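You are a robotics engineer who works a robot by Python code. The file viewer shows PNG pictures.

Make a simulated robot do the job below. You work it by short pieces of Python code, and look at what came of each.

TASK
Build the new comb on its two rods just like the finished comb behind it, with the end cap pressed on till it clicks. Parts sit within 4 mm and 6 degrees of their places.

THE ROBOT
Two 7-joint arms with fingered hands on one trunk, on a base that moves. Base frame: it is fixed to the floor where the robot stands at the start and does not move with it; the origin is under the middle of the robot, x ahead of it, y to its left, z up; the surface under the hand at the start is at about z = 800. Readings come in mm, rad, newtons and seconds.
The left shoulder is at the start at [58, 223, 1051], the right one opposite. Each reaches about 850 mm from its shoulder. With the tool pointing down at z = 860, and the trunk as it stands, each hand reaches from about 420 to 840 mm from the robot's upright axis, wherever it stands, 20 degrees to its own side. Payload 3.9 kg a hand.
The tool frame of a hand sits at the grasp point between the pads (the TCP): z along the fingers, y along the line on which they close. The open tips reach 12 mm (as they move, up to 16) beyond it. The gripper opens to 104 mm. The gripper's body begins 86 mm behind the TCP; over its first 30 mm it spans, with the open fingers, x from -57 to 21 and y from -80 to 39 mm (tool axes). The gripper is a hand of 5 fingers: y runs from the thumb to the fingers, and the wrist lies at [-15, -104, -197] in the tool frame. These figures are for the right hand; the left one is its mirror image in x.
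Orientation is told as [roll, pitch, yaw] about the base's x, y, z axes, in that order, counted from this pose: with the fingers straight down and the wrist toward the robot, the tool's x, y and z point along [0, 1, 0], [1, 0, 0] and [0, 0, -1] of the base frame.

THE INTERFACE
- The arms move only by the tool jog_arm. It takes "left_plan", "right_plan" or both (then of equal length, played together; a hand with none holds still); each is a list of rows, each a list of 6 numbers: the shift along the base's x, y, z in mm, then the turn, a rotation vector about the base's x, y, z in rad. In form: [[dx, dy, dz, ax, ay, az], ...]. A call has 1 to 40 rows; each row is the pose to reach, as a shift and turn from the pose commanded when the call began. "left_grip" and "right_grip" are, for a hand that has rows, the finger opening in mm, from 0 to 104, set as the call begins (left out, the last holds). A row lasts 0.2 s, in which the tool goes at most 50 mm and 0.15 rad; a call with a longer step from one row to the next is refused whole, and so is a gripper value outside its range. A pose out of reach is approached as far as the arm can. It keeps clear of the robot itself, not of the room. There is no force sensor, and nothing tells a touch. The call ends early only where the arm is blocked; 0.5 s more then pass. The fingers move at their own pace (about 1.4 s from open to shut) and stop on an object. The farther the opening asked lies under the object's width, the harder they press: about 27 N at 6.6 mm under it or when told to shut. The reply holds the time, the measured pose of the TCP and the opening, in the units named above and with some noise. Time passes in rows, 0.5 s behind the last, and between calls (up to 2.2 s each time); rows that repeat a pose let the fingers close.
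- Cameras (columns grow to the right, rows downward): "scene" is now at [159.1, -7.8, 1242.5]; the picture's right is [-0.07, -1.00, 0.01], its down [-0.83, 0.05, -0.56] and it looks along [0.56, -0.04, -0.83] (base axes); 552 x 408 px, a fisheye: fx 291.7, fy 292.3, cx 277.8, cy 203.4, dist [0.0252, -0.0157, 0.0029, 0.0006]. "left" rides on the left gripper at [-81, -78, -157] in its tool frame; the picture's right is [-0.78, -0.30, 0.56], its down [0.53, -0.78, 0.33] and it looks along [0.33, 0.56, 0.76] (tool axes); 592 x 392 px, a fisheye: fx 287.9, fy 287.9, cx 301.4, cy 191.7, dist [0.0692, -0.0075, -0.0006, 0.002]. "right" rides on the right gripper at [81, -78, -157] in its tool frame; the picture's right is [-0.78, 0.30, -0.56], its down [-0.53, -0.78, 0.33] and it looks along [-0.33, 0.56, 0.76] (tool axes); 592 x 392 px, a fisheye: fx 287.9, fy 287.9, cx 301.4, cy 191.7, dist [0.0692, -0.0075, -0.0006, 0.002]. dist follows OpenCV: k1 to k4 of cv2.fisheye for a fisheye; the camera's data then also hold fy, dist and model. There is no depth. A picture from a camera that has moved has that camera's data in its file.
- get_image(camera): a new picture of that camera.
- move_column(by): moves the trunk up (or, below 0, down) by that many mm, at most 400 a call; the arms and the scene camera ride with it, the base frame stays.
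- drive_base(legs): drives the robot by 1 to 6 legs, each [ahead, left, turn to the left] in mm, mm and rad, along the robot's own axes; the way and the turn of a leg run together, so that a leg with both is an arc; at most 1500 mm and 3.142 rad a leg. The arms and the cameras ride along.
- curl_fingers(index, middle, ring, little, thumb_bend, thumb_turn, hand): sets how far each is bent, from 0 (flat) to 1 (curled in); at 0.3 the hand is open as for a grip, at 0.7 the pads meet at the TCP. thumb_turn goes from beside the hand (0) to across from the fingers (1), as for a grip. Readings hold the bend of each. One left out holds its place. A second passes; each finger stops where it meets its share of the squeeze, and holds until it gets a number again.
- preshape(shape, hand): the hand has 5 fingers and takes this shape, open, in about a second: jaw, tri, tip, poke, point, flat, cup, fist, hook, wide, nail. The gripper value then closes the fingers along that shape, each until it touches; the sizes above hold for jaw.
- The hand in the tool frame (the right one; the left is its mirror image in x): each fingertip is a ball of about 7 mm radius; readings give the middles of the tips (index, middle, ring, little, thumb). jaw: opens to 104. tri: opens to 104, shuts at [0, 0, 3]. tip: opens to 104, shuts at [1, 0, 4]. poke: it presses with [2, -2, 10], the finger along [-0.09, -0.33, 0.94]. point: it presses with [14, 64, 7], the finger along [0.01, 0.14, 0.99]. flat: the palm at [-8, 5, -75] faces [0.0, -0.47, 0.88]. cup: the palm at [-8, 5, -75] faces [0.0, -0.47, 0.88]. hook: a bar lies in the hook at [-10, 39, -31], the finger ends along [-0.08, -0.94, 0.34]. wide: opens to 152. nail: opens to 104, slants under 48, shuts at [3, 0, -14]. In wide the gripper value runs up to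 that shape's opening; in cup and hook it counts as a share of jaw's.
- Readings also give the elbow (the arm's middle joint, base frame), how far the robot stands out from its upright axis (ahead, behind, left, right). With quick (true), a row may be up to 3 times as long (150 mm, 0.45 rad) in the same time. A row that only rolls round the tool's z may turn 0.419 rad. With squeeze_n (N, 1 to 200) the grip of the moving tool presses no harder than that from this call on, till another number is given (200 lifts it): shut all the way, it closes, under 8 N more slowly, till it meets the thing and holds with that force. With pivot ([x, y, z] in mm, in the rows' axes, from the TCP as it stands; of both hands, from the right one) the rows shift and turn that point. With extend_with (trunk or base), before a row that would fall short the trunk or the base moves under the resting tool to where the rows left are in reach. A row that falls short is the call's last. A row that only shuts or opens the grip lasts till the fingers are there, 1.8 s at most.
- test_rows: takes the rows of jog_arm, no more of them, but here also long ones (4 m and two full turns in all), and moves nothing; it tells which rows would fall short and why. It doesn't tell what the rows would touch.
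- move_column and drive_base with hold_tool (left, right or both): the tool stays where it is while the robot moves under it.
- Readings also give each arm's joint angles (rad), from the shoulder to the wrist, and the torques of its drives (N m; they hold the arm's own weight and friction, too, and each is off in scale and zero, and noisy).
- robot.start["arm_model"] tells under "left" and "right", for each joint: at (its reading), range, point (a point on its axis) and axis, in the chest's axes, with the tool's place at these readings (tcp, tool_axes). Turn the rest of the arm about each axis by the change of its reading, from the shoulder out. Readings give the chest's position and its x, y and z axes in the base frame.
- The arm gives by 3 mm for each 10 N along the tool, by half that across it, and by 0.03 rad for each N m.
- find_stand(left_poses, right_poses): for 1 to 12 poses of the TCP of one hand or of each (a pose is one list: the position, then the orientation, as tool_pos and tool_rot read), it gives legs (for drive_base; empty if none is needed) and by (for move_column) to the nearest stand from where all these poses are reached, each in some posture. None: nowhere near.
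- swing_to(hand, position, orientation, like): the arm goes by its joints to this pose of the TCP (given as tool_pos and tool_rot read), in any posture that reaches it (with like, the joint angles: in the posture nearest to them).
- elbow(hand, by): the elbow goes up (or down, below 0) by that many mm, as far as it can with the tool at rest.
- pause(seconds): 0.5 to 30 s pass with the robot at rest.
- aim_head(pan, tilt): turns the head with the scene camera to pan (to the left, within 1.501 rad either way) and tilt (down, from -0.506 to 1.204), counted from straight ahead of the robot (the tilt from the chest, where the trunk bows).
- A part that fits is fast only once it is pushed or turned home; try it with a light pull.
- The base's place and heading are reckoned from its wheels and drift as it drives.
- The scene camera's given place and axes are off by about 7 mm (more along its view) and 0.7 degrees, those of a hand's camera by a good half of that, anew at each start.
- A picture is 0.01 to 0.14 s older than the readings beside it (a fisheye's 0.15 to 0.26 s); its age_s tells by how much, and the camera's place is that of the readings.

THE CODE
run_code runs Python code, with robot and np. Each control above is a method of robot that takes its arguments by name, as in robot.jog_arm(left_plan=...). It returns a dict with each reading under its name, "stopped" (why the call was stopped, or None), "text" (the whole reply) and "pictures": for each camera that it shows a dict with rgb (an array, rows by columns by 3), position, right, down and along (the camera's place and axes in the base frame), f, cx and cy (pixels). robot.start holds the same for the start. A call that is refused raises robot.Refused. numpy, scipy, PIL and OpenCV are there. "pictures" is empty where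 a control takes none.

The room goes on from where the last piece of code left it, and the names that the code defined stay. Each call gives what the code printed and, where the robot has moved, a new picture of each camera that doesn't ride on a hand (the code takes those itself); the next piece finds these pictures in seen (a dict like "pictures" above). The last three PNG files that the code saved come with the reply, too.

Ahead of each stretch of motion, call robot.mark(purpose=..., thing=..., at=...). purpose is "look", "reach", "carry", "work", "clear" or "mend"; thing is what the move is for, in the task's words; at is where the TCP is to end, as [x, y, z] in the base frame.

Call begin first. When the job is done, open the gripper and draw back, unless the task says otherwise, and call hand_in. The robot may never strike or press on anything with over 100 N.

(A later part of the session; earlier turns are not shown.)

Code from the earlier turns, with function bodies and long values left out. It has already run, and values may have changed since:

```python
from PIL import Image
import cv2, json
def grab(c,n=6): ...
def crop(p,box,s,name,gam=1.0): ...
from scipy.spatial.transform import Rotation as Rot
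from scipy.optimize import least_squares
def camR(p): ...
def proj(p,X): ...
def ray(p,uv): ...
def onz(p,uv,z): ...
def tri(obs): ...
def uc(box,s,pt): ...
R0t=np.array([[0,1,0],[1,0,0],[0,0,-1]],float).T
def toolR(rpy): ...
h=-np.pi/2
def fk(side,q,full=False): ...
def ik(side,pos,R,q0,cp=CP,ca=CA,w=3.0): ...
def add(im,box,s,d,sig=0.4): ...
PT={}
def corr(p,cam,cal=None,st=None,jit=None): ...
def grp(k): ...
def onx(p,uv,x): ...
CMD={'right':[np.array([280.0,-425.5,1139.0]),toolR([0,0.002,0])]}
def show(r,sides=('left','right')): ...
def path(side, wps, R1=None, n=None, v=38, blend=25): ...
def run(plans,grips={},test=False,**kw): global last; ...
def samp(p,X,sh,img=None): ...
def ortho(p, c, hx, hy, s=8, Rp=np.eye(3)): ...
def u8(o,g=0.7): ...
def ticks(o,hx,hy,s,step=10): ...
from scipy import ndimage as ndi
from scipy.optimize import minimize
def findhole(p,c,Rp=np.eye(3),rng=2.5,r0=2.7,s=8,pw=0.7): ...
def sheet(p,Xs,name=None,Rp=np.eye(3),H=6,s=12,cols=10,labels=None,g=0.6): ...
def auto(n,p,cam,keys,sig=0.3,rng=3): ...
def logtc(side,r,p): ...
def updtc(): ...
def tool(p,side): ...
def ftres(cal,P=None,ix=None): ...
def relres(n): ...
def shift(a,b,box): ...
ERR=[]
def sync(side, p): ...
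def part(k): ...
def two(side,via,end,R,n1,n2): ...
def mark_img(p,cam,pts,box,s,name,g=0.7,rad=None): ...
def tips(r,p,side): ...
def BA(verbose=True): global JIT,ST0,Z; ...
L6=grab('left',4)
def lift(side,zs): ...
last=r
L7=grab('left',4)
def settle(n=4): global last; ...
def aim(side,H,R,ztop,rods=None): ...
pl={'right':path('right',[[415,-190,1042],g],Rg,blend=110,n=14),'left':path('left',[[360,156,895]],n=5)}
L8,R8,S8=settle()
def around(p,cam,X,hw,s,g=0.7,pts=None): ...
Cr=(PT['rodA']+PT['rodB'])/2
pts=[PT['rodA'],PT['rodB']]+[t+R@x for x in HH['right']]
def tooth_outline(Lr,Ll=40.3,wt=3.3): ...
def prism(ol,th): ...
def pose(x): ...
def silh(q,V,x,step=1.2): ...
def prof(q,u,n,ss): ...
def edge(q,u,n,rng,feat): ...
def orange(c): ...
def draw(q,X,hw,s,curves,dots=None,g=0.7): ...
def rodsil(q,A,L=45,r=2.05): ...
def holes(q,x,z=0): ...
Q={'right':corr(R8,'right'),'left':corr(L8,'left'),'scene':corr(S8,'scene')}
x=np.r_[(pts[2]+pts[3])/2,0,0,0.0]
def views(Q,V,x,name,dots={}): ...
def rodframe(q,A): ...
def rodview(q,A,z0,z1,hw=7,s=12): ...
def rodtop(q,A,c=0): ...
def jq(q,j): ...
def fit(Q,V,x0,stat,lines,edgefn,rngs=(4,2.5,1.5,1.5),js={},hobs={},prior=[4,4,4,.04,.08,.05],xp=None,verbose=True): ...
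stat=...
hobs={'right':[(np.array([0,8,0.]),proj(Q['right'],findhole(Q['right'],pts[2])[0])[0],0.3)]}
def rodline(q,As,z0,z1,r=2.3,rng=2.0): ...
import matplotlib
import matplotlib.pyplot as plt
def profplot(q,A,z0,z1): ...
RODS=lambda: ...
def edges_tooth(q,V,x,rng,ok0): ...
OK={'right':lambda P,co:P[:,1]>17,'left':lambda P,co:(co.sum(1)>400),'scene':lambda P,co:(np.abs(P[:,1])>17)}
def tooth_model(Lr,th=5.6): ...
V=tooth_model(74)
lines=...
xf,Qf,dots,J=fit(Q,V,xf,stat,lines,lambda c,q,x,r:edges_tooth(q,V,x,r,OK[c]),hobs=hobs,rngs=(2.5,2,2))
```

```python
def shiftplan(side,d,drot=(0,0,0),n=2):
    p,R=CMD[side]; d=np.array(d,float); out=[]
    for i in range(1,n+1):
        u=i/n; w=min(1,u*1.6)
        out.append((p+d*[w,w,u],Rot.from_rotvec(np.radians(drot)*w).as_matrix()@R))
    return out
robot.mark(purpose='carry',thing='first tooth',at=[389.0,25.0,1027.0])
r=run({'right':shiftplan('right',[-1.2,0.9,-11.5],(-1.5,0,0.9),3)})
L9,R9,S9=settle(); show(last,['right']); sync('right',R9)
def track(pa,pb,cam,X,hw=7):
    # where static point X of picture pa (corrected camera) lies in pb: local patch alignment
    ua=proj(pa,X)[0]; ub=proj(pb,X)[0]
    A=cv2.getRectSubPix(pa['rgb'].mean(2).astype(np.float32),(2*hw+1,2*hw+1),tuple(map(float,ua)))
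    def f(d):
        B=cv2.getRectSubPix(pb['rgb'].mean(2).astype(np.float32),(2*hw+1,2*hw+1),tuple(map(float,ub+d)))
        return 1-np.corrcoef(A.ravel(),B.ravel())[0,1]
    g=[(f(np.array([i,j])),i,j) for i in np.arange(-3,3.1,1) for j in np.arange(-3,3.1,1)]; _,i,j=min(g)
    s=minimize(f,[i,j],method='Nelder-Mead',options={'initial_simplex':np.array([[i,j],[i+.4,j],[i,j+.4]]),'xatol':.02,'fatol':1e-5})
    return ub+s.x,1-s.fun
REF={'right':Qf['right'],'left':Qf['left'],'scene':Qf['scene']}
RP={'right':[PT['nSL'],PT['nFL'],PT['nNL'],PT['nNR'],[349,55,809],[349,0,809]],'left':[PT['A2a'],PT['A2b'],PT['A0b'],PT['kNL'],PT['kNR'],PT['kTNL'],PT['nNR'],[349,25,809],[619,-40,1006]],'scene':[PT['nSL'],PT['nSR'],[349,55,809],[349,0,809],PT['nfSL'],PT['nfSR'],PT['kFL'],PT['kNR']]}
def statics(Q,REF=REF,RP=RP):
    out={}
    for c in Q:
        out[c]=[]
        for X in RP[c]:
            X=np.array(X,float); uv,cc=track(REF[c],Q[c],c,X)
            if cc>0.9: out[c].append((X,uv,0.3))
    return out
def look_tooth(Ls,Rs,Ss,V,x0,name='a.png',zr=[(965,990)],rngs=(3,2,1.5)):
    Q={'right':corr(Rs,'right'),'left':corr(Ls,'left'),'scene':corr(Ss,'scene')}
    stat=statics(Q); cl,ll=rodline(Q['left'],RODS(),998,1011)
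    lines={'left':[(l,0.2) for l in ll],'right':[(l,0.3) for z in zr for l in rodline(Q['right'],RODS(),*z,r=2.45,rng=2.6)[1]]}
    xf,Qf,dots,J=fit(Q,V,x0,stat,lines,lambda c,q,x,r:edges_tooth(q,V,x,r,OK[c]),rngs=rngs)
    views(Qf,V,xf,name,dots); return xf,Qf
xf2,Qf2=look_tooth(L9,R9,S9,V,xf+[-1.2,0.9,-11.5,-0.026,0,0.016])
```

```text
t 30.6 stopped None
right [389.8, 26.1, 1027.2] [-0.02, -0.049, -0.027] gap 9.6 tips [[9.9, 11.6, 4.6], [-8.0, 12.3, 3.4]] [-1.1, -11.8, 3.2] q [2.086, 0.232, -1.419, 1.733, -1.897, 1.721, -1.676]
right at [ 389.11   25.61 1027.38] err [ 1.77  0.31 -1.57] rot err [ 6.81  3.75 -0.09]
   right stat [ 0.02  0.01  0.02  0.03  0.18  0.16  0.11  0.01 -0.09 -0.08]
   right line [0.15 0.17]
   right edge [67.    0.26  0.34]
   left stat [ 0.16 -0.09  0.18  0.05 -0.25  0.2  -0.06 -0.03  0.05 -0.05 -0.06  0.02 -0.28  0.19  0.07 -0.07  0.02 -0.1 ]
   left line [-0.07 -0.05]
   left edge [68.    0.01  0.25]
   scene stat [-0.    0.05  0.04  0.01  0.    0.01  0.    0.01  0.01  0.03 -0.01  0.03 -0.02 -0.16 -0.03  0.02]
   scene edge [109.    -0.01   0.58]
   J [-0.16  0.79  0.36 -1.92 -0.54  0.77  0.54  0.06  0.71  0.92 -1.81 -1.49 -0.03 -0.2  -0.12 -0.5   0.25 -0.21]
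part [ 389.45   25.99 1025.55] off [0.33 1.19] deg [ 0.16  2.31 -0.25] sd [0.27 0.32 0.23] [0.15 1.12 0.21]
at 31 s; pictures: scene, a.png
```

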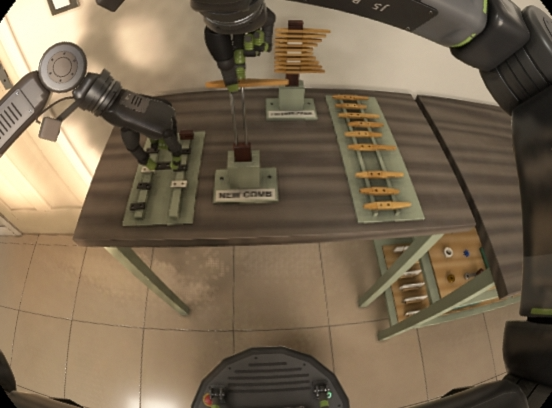

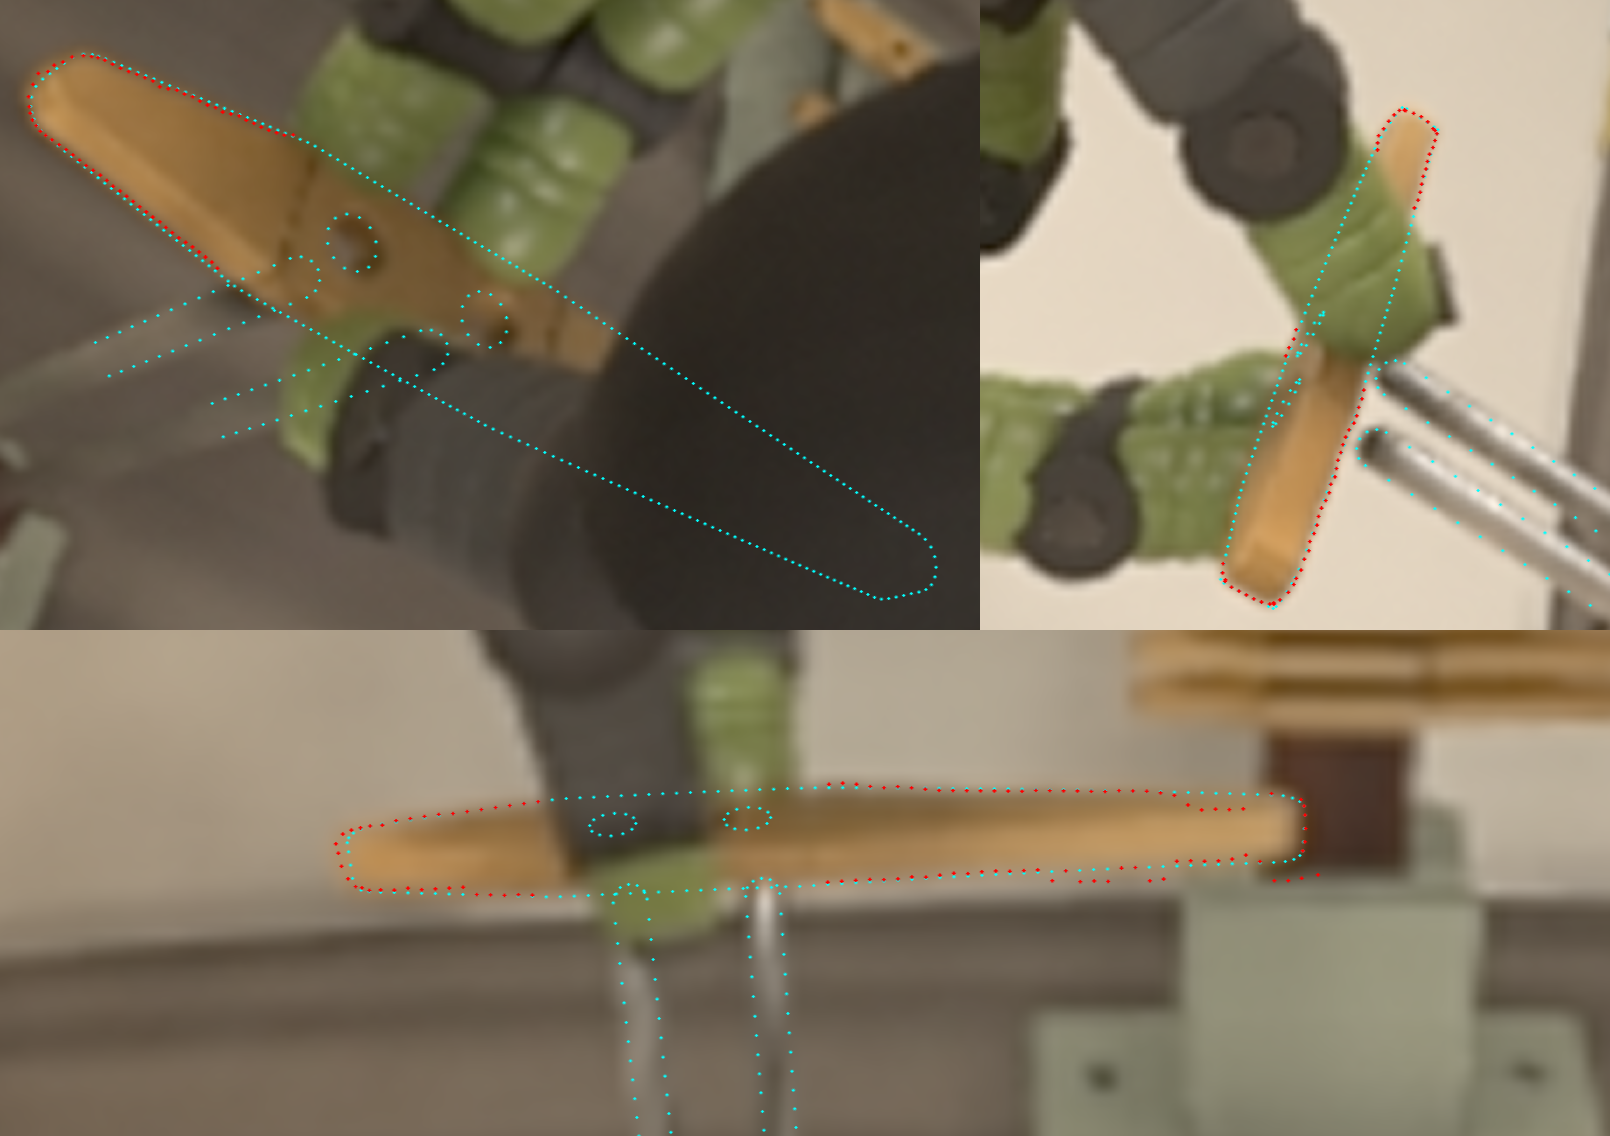

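```python
robot.mark(purpose='carry',thing='first tooth',at=[389.0,25.0,1017.5])
p,R=CMD['right']
r=run({'right':[(p+d,R) for d in np.array([[-0.2,-0.9,-2],[-0.2,-0.9,-4.5],[-0.2,-0.9,-7],[-0.2,-0.9,-10]])]})
La,Ra,Sa=settle(); show(last,['right']); sync('right',Ra)
xf3,Qf3=look_tooth(La,Ra,Sa,V,xf2+[-0.2,-0.9,-10,0,-0.03,0],zr=[(945,975)])
```

```text
t 32.2 stopped None
right [389.2, 26.2, 1017.6] [-0.02, -0.049, -0.027] gap 9.7 tips [[9.9, 11.6, 4.6], [-8.0, 12.3, 3.4]] [-1.1, -11.8, 3.2] q [2.07, 0.237, -1.431, 1.752, -1.911, 1.714, -1.66]
right at [ 388.14   25.19 1018.1 ] err [-0.77  0.47  0.72] rot err [ 6.52  6.22 -3.5 ]
   right stat [-0.21  0.17  0.14  0.16  0.03 -0.1  -0.01 -0.13  0.17 -0.    0.11 -0.12]
   right line [ 0.02 -0.02]
   right edge [66.    0.32  0.44]
   left stat [ 0.03 -0.01 -0.02 -0.19 -0.05  0.09  0.05  0.01  0.14 -0.18  0.13  0.06 -0.16  0.14  0.16 -0.17 -0.22 -0.61]
   left line [0.05 0.06]
   left edge [58.   -0.06  0.42]
   scene stat [-0.03  0.09 -0.02 -0.   -0.01  0.05 -0.03  0.05 -0.03  0.05 -0.04  0.02 -0.04 -0.11 -0.02  0.07]
   scene edge [112.     0.13   0.33]
   J [-0.04  1.14  0.02 -4.16 -2.36  2.26  1.2   0.33  0.61 -0.08  0.24 -1.39 -0.09 -0.38  0.   -0.23  0.19 -0.32]
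part [ 389.48   25.71 1015.7 ] off [0.36 0.91] deg [-0.49  3.11 -0.48] sd [0.28 0.36 0.25] [0.16 1.26 0.22]
at 32 s; pictures: scene, a.png
```

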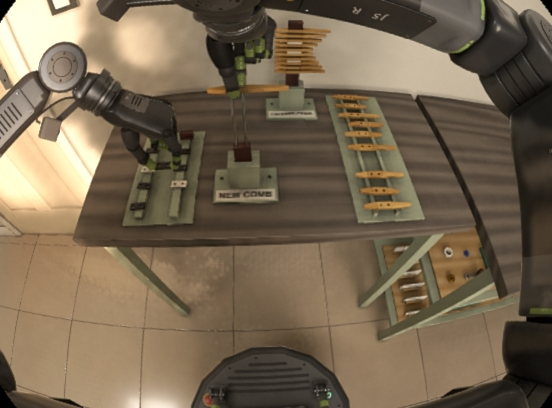

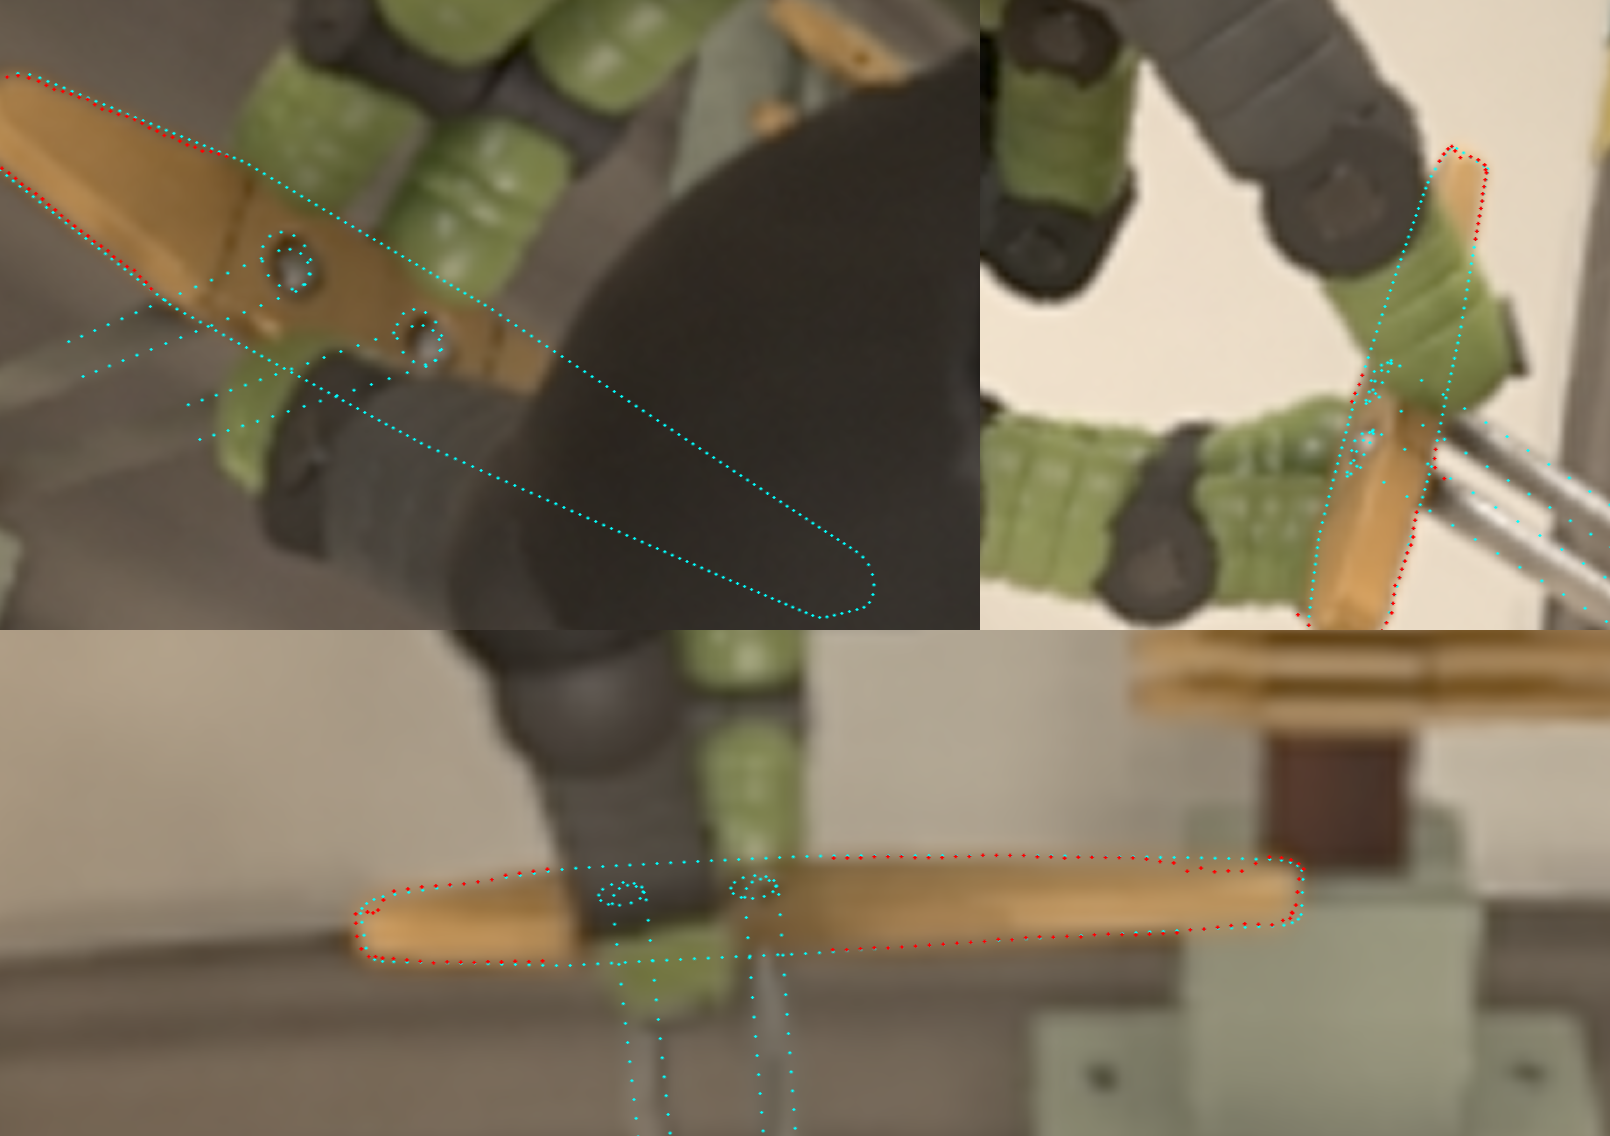

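```python
robot.mark(purpose='carry',thing='first tooth',at=[389.0,25.0,978.0])
p,R=CMD['right']
r=run({'right':[(p+[0,0,-z],R) for z in [6,16,27,36,40]]})
Lb,Rb,Sb=settle(2); show(last,['right'])
robot.mark(purpose='clear',thing='first tooth',at=[389.0,25.0,978.0])
r=run({'right':[tuple(CMD['right'])]},{'right':24})
Lc,Rc,Sc_=settle(); show(last,['right'])
Image.fromarray(np.hstack([crop(Lb,(60,0,300,180),3.3,None),crop(Lc,(60,0,300,180),3.3,None)])).save('a.png')
crop(Sc_,(180,50,320,210),7,'b.png',0.7)
```

```text
t 34.1 stopped None
right [388.9, 26.7, 977.5] [-0.02, -0.049, -0.027] gap 9.7 tips [[9.9, 11.6, 4.6], [-8.0, 12.3, 3.4]] [-1.1, -11.8, 3.2] q [2.011, 0.248, -1.484, 1.81, -1.974, 1.677, -1.602]
t 36.1 stopped None
right [388.9, 26.8, 977.7] [-0.02, -0.049, -0.027] gap 24.0 tips [[8.8, 19.2, 4.3], [-8.8, 19.2, 3.8]] [0.8, -20.5, 3.0] q [2.011, 0.248, -1.484, 1.81, -1.974, 1.677, -1.602]
at 36 s; pictures: scene, a.png, b.png
```

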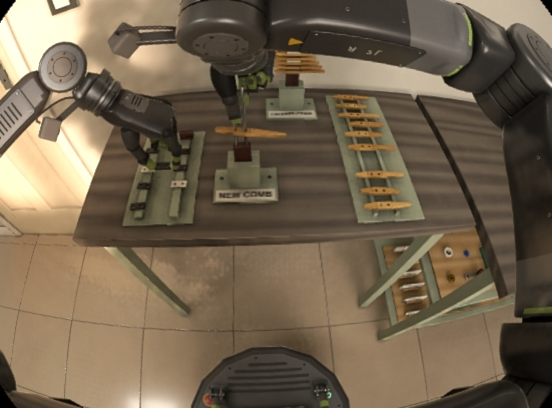

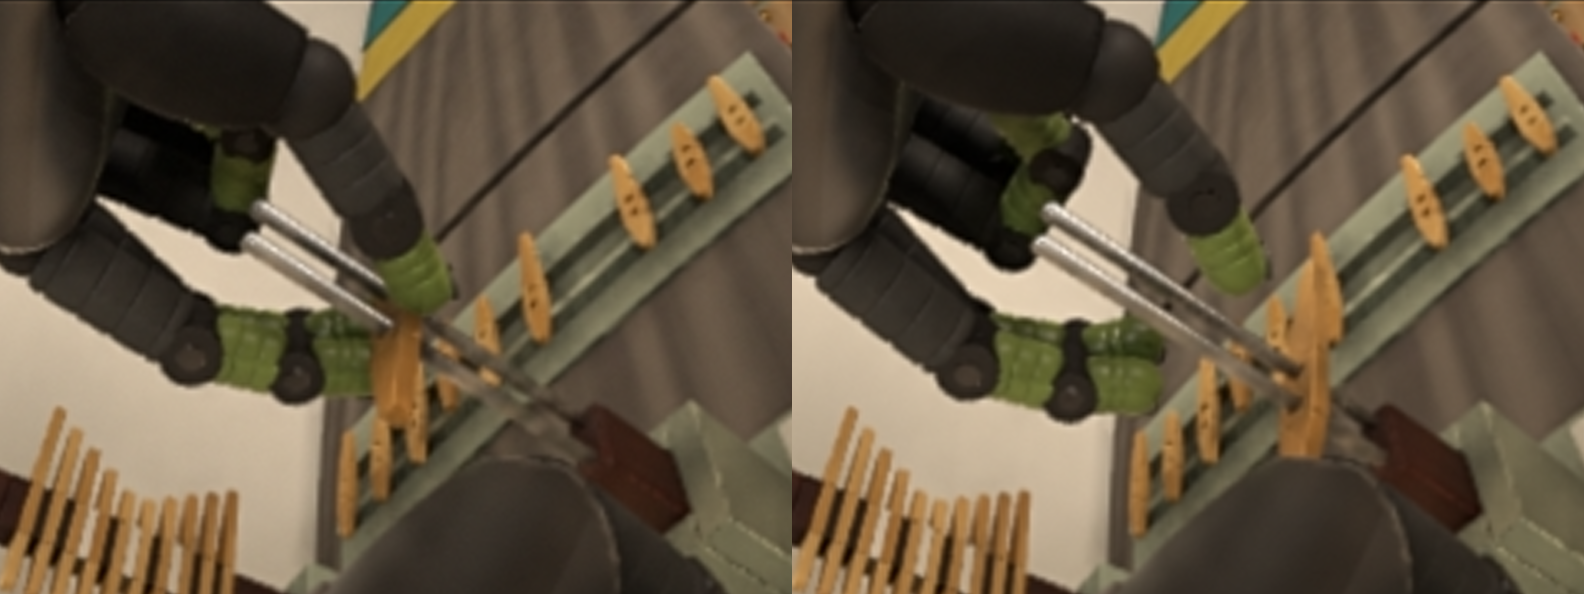

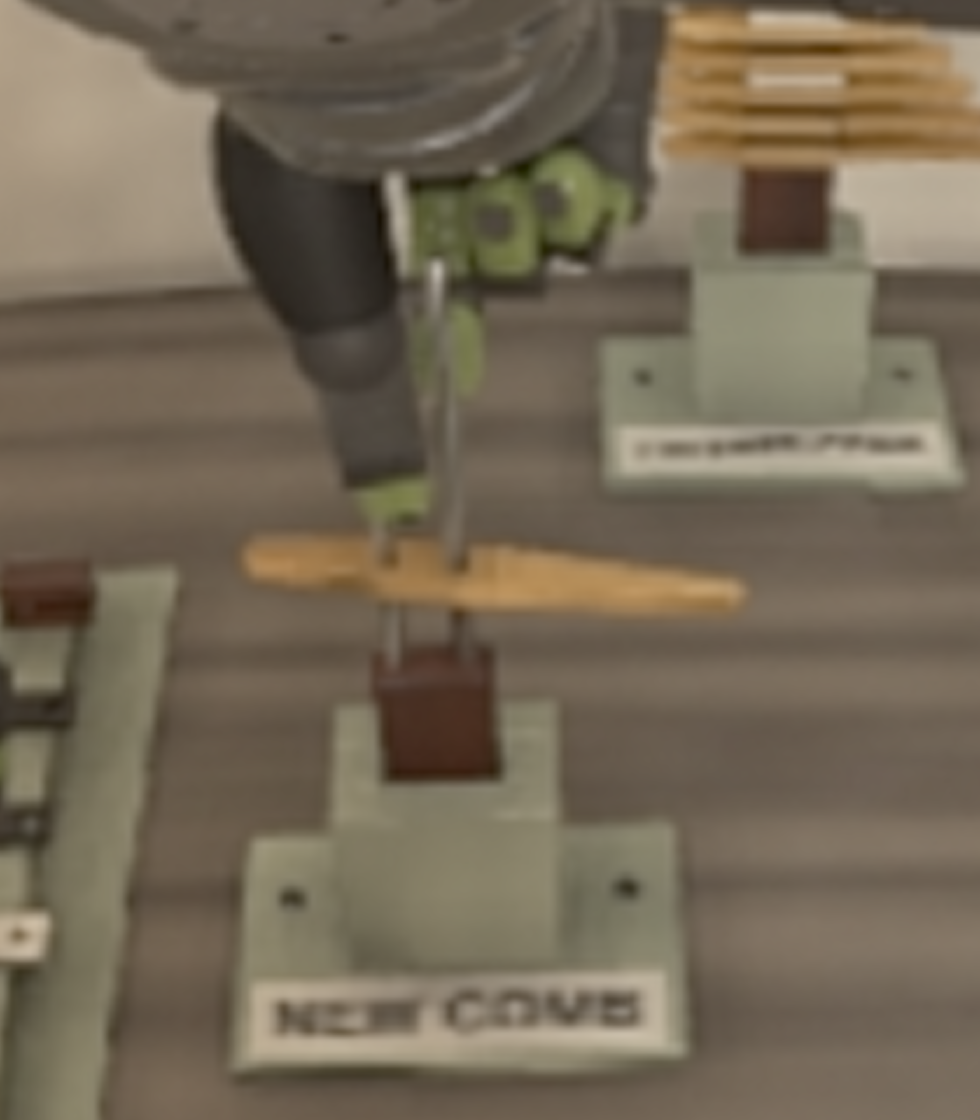

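```python
r=robot.pause(seconds=1.0); last=r
Ld,Sd=grab('left',3),grab('scene',4); Rd=grab('right',3)
Image.fromarray(np.hstack([crop(Sc_,(200,100,300,180),8,None,0.7),crop(Sd,(200,100,300,180),8,None,0.7)])).save('a.png')
Image.fromarray(np.hstack([crop(Ld,(160,40,280,170),6,None),crop(Rd,(130,190,280,320),6,None,0.7)])).save('b.png')
```

```text
at 37 s; pictures: scene, a.png, b.png
```

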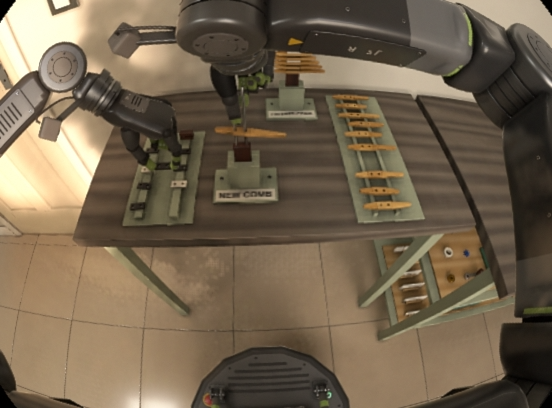

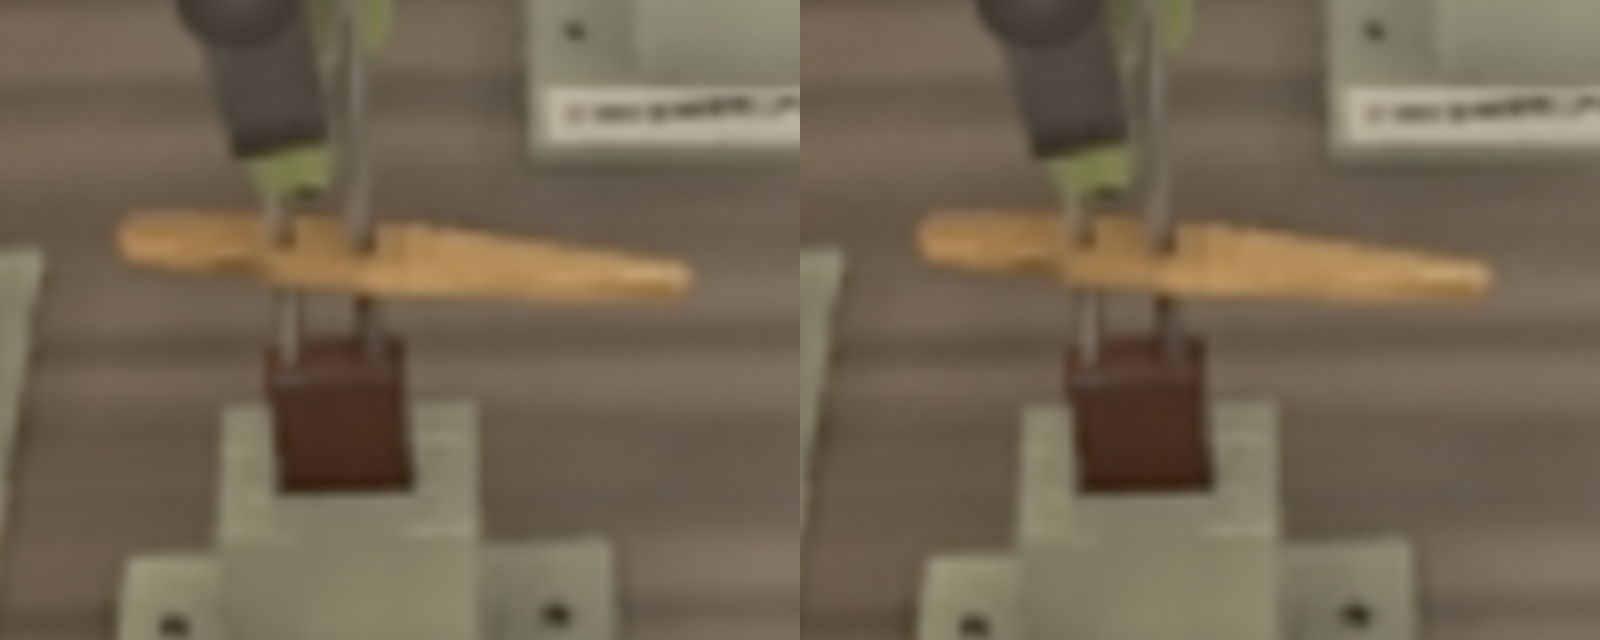

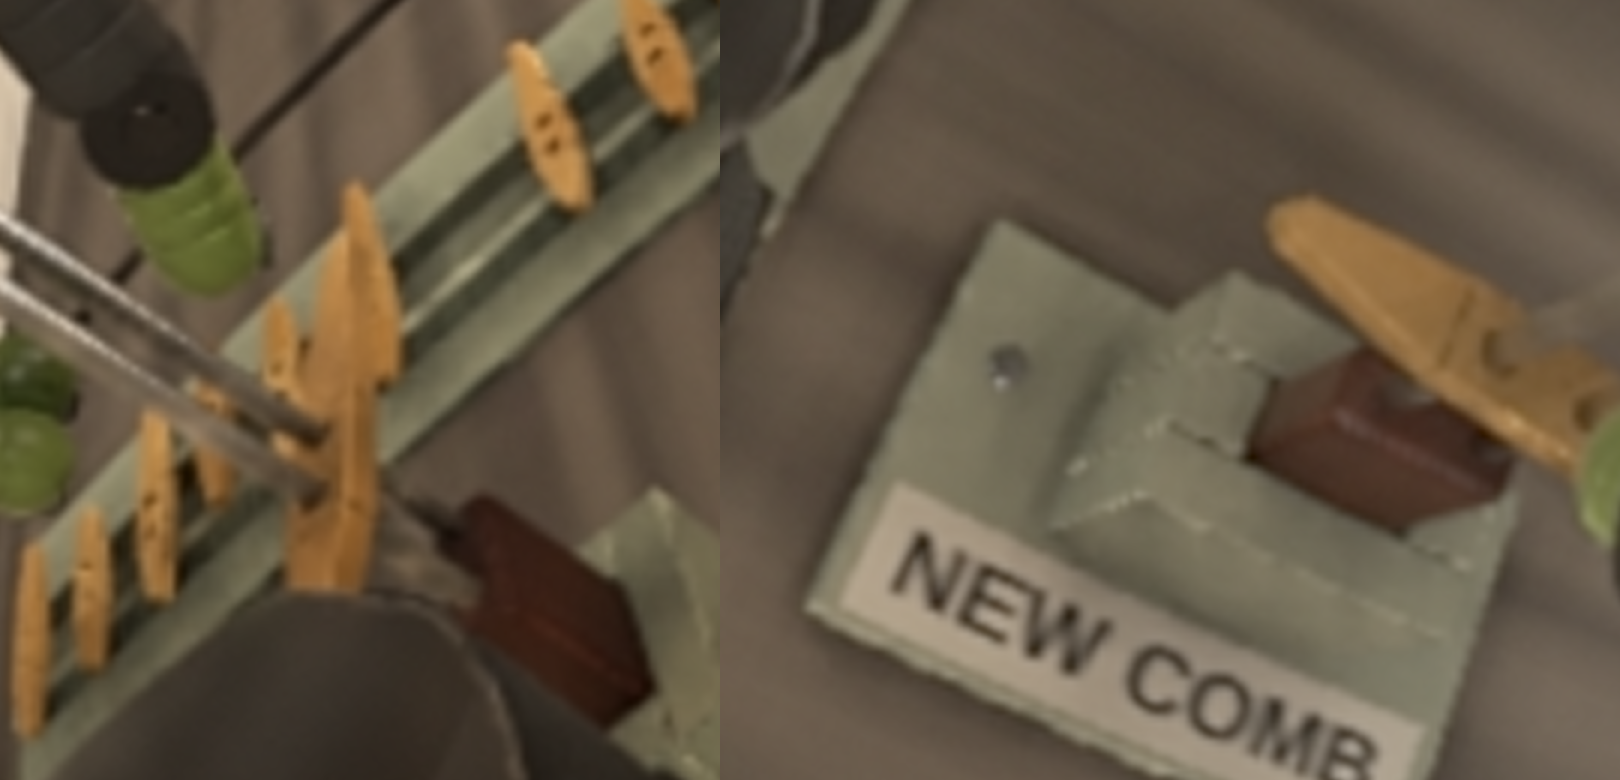

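```python
for s in('left','right'):
    CMD[s][0]=CMD[s][0]-np.sum([e[2] for e in ERR if e[0]==s],0); print(s,CMD[s][0],Rot.from_matrix(CMD[s][1]@R0t.T).as_euler('xyz')*1000)
ERR.clear()
def where(side,p):
    t,R=tool(p,side); print(side,'cmd',CMD[side][0],'cam-cmd',t-CMD[side][0]); return t,R
def inhand(p,side):
    # camera expressed in a frame fixed to the hand: origin TCP, axes = base axes at the nominal hand orientation
    q=corr(p,side); t,R=tool(p,side); Rn=toolR([0,0,h]) if side=='left' else toolR([0,-0.05,0])
    M=Rn@R.T; q['position']=M@(q['position']-t); q['R']=M@q['R']; return q
VS=prism(np.array([[7,15],[-7,15],[-7,-15],[7,-15.]]),5)
o=[]
for p in (L6,L7,L8,Ld):
    q=inhand(p,'left'); im=u8(ortho(q,[0,2,-0.6],14,22,18),0.5); o.append(ticks(im,14,22,18,2))
Image.fromarray(np.vstack([np.hstack(o[:2]),np.hstack(o[2:])])).save('a.png')
```

```text
left [361.18 156.34 894.53] [    0.       0.   -1568.83]
right [390.32  24.32 974.85] [-26.2  -50.91 -26.39]
at 37 s; pictures: a.png
```

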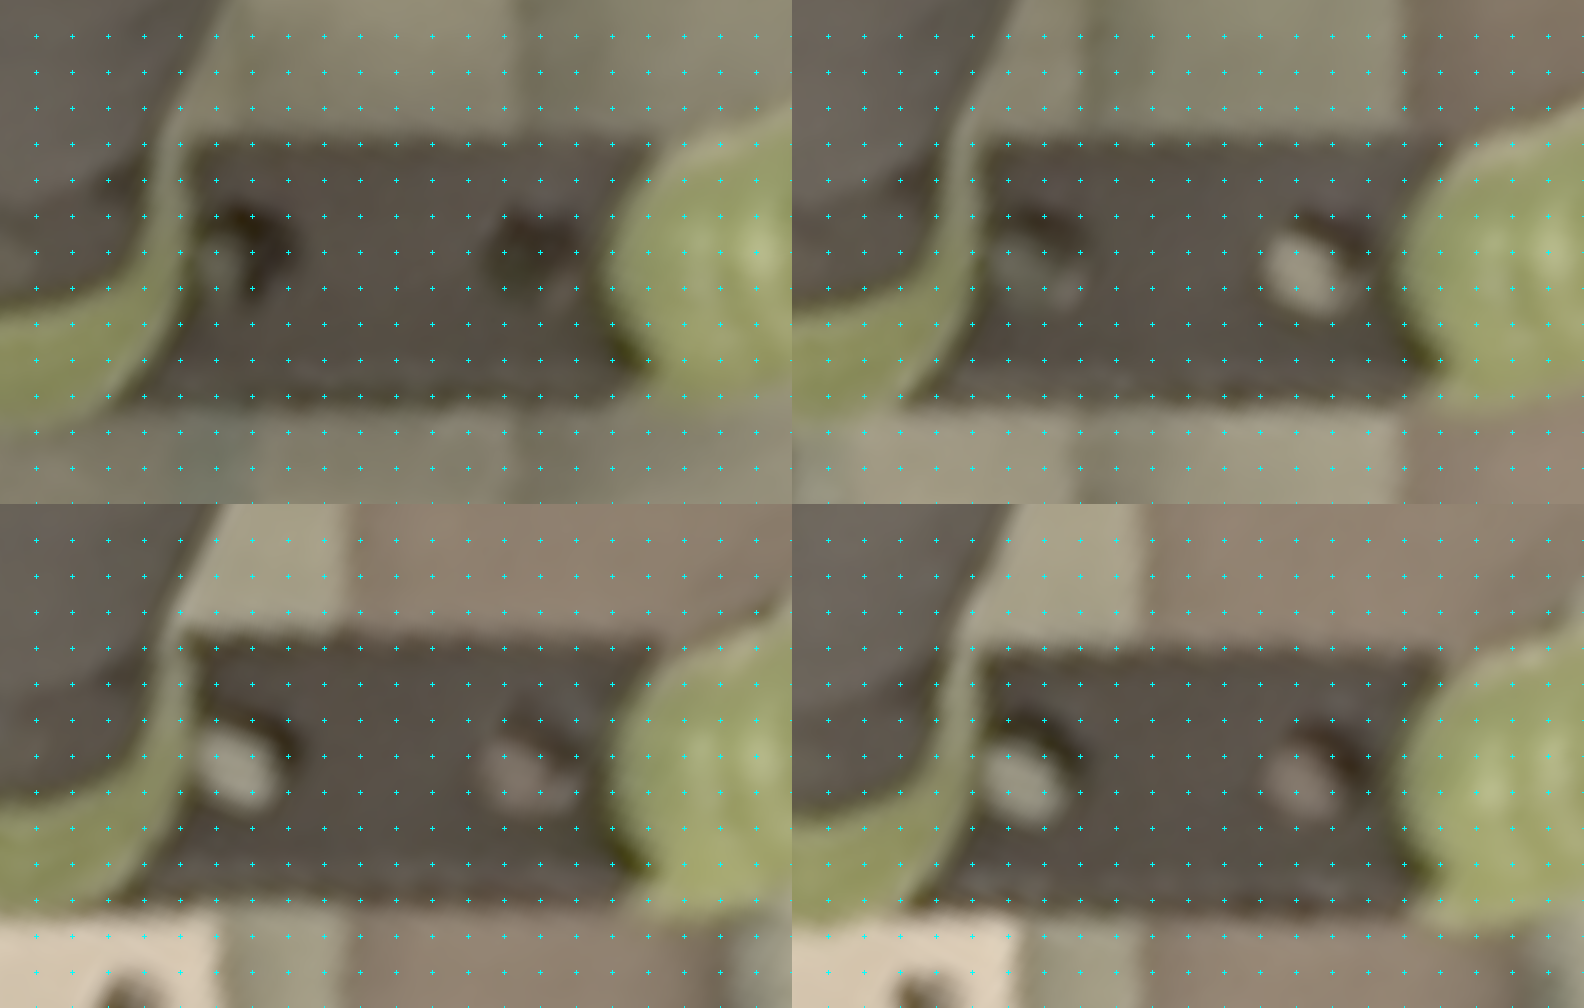

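```python
def spline(side,keys,R1=None,rot=None):
    # keys: list of (row index, position); monotone cubic in time, from rest to rest
    from scipy.interpolate import PchipInterpolator as PC
    p0,Ra=CMD[side]; ts=[-1,0]+[k[0] for k in keys]+[keys[-1][0]+1]; ps=np.array([p0,p0]+[k[1] for k in keys]+[keys[-1][1]],float)
    n=keys[-1][0]; P=PC(ts,ps)(np.arange(1,n+1)); R1=Ra if R1 is None else R1; rv=Rot.from_matrix(R1@Ra.T).as_rotvec()
    a,b=rot if rot else (0,n); u=np.clip((np.arange(1,n+1)-a)/(b-a),0,1); u=(1-np.cos(np.pi*u))/2
    st=np.linalg.norm(np.diff(np.vstack([p0,P]),axis=0),axis=1).max(); assert st<49.5,st
    return [(P[i],Rot.from_rotvec(rv*u[i]).as_matrix()@Ra) for i in range(n)]
def tooth_grasp(k,dx=0,dy=0):
    c,yw=part(k); return np.array([c[0]+0.3+dx,c[1]-0.5+dy,820.8]),toolR([0,-0.05,yw])
g,Rg=tooth_grasp('t2'); p=CMD['right'][0]
pr=spline('right',[(3,p+[0,0,54]),(4,p+[0,-14,68]),(7,[389,-115,1010]),(11,[g[0],g[1]+12,895]),(13,g+[0,0,24]),(16,g)],Rg,(4,12))
gl=np.array([Cr[0]+0.6,Cr[1]-2.3,1030.0])
pl_=spline('left',[(2,CMD['left'][0]),(7,[378,140,1020]),(9,[386,85,1052]),(12,gl+[0,0,17]),(15,gl)],toolR([0,0,h]))
pl={'right':pr,'left':pl_}; run(pl,test=True)
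robot.mark(purpose='carry',thing='first dark spacer (right hand reaches for the second tooth)',at=[float(v) for v in gl])
r=run(pl)
Le,Re,Se=settle(); show(last); where('left',Le); where('right',Re); logtc('left',last,Le); logtc('right',last,Re)
def inh_center(p,side,c):
    t,R=tool(p,side); Rn=toolR([0,0,h]) if side=='left' else toolR([0,-0.05,0]); return t+R@Rn.T@c
xs=np.r_[inh_center(Le,'left',[-0.6,2.3,-0.6]),0,0,0]; print(xs)
Q={'left':corr(Le,'left'),'scene':corr(Se,'scene')}
def sviews(Q,x,name,dots={},V=VS):
    o=[draw(Q[c],Cr+[0,0,zz],hw,s,[silh(Q[c],V,x)[1],rodsil(Q[c],PT['rodA'],r=2.45),rodsil(Q[c],PT['rodB'],r=2.45),holes(Q[c],x)],dots.get(c),g) for c,zz,hw,s,g in [('left',3,(40,40),10,0.55),('scene',6,(25,25),16,0.7)]]
    Image.fromarray(np.hstack(o)).save(name)
sviews(Q,xs,'a.png')
mark_img(Le,'left',list(PT.values()),(150,100,592,392),3.4,'b.png')
mark_img(Re,'right',list(PT.values())+list(tips(last,Re,'right')),(200,140,400,340),5,'c.png');
```

```text
Traceback (most recent call last):
  File "code36", line 13, in <module>
    pr=spline('right',[(3,p+[0,0,54]),(4,p+[0,-14,68]),(7,[389,-115,1010]),(11,[g[0],g[1]+12,895]),(13,g+[0,0,24]),(16,g)],Rg,(4,12))
  File "code36", line 8, in spline
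    st=np.linalg.norm(np.diff(np.vstack([p0,P]),axis=0),axis=1).max(); assert st<49.5,st
                                                                              ^^^^^^^
AssertionError: 50.4715774933183
at 37 s; pictures: none, as the robot has not moved
```

```python
g,Rg=tooth_grasp('t2'); p=CMD['right'][0]
pr=spline('right',[(3,p+[0,0,54]),(4,p+[0,-14,68]),(7,[389,-100,1015]),(12,[g[0],g[1]+12,895]),(14,g+[0,0,24]),(17,g)],Rg,(4,13))
gl=np.array([Cr[0]+0.6,Cr[1]-2.3,1030.0])
pl_=spline('left',[(2,CMD['left'][0]),(7,[378,140,1020]),(9,[386,92,1050]),(13,gl+[0,0,17]),(16,gl)],toolR([0,0,h]))
pl={'right':pr,'left':pl_}; run(pl,test=True)
robot.mark(purpose='carry',thing='first dark spacer (right hand reaches for the second tooth)',at=[float(v) for v in gl])
r=run(pl)
Le,Re,Se=settle(); show(last); where('left',Le); where('right',Re); logtc('left',last,Le); logtc('right',last,Re)
def inh_center(p,side,c):
    t,R=tool(p,side); Rn=toolR([0,0,h]) if side=='left' else toolR([0,-0.05,0]); return t+R@Rn.T@c
xs=np.r_[inh_center(Le,'left',[-0.6,2.3,-0.6]),0,0,0]; print(xs)
Q={'left':corr(Le,'left'),'scene':corr(Se,'scene')}
def sviews(Q,x,name,dots={},V=VS):
    o=[draw(Q[c],Cr+[0,0,zz],hw,s,[silh(Q[c],V,x)[1],rodsil(Q[c],PT['rodA'],r=2.45),rodsil(Q[c],PT['rodB'],r=2.45),holes(Q[c],x)],dots.get(c),g) for c,zz,hw,s,g in [('left',3,(40,40),10,0.55),('scene',6,(25,25),16,0.7)]]
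    Image.fromarray(np.hstack(o)).save(name)
sviews(Q,xs,'a.png')
mark_img(Le,'left',list(PT.values()),(150,100,592,392),3.4,'b.png')
mark_img(Re,'right',list(PT.values())+list(tips(last,Re,'right')),(200,140,400,340),5,'c.png');
```

```text
every row is in reach
left fingertips at the last pose, as now bent (base frame): [[389.0, 4.0, 1026.0], [399.0, 25.0, 1089.0], [415.0, 26.0, 1096.0], [427.0, 28.0, 1101.0], [390.0, 43.0, 1027.0]]
right fingertips at the last pose, as now bent (base frame): [[405.0, -218.0, 819.0], [405.0, -236.0, 819.0], [376.0, -252.0, 878.0], [375.0, -263.0, 884.0], [366.0, -227.0, 818.0]]
t 42.1 stopped None
left [389.8, 21.6, 1030.1] [0.0, 0.003, -1.571] gap 23.5 tips [[-1.3, 18.0, 4.6], [8.9, -3.3, -59.8]] [0.1, -21.1, 3.3] q [1.936, 0.478, -1.299, 1.456, 2.033, -1.386, -0.51]
right [385.9, -228.1, 822.1] [0.002, -0.048, -0.002] gap 24.7 tips [[8.8, 19.2, 4.3], [-8.8, 19.2, 3.8]] [0.8, -20.5, 3.0] q [1.637, 1.084, -1.581, 2.19, -2.318, 1.239, -1.901]
left cmd [ 389.72   22.51 1030.  ] cam-cmd [-1.63 -1.45 -0.24]
right cmd [ 387.14 -228.63  820.8 ] cam-cmd [-2.54  1.08  1.96]
[ 387.49   23.36 1029.17    0.      0.      0.  ]
at 42 s; pictures: scene, a.png, b.png, c.png
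```

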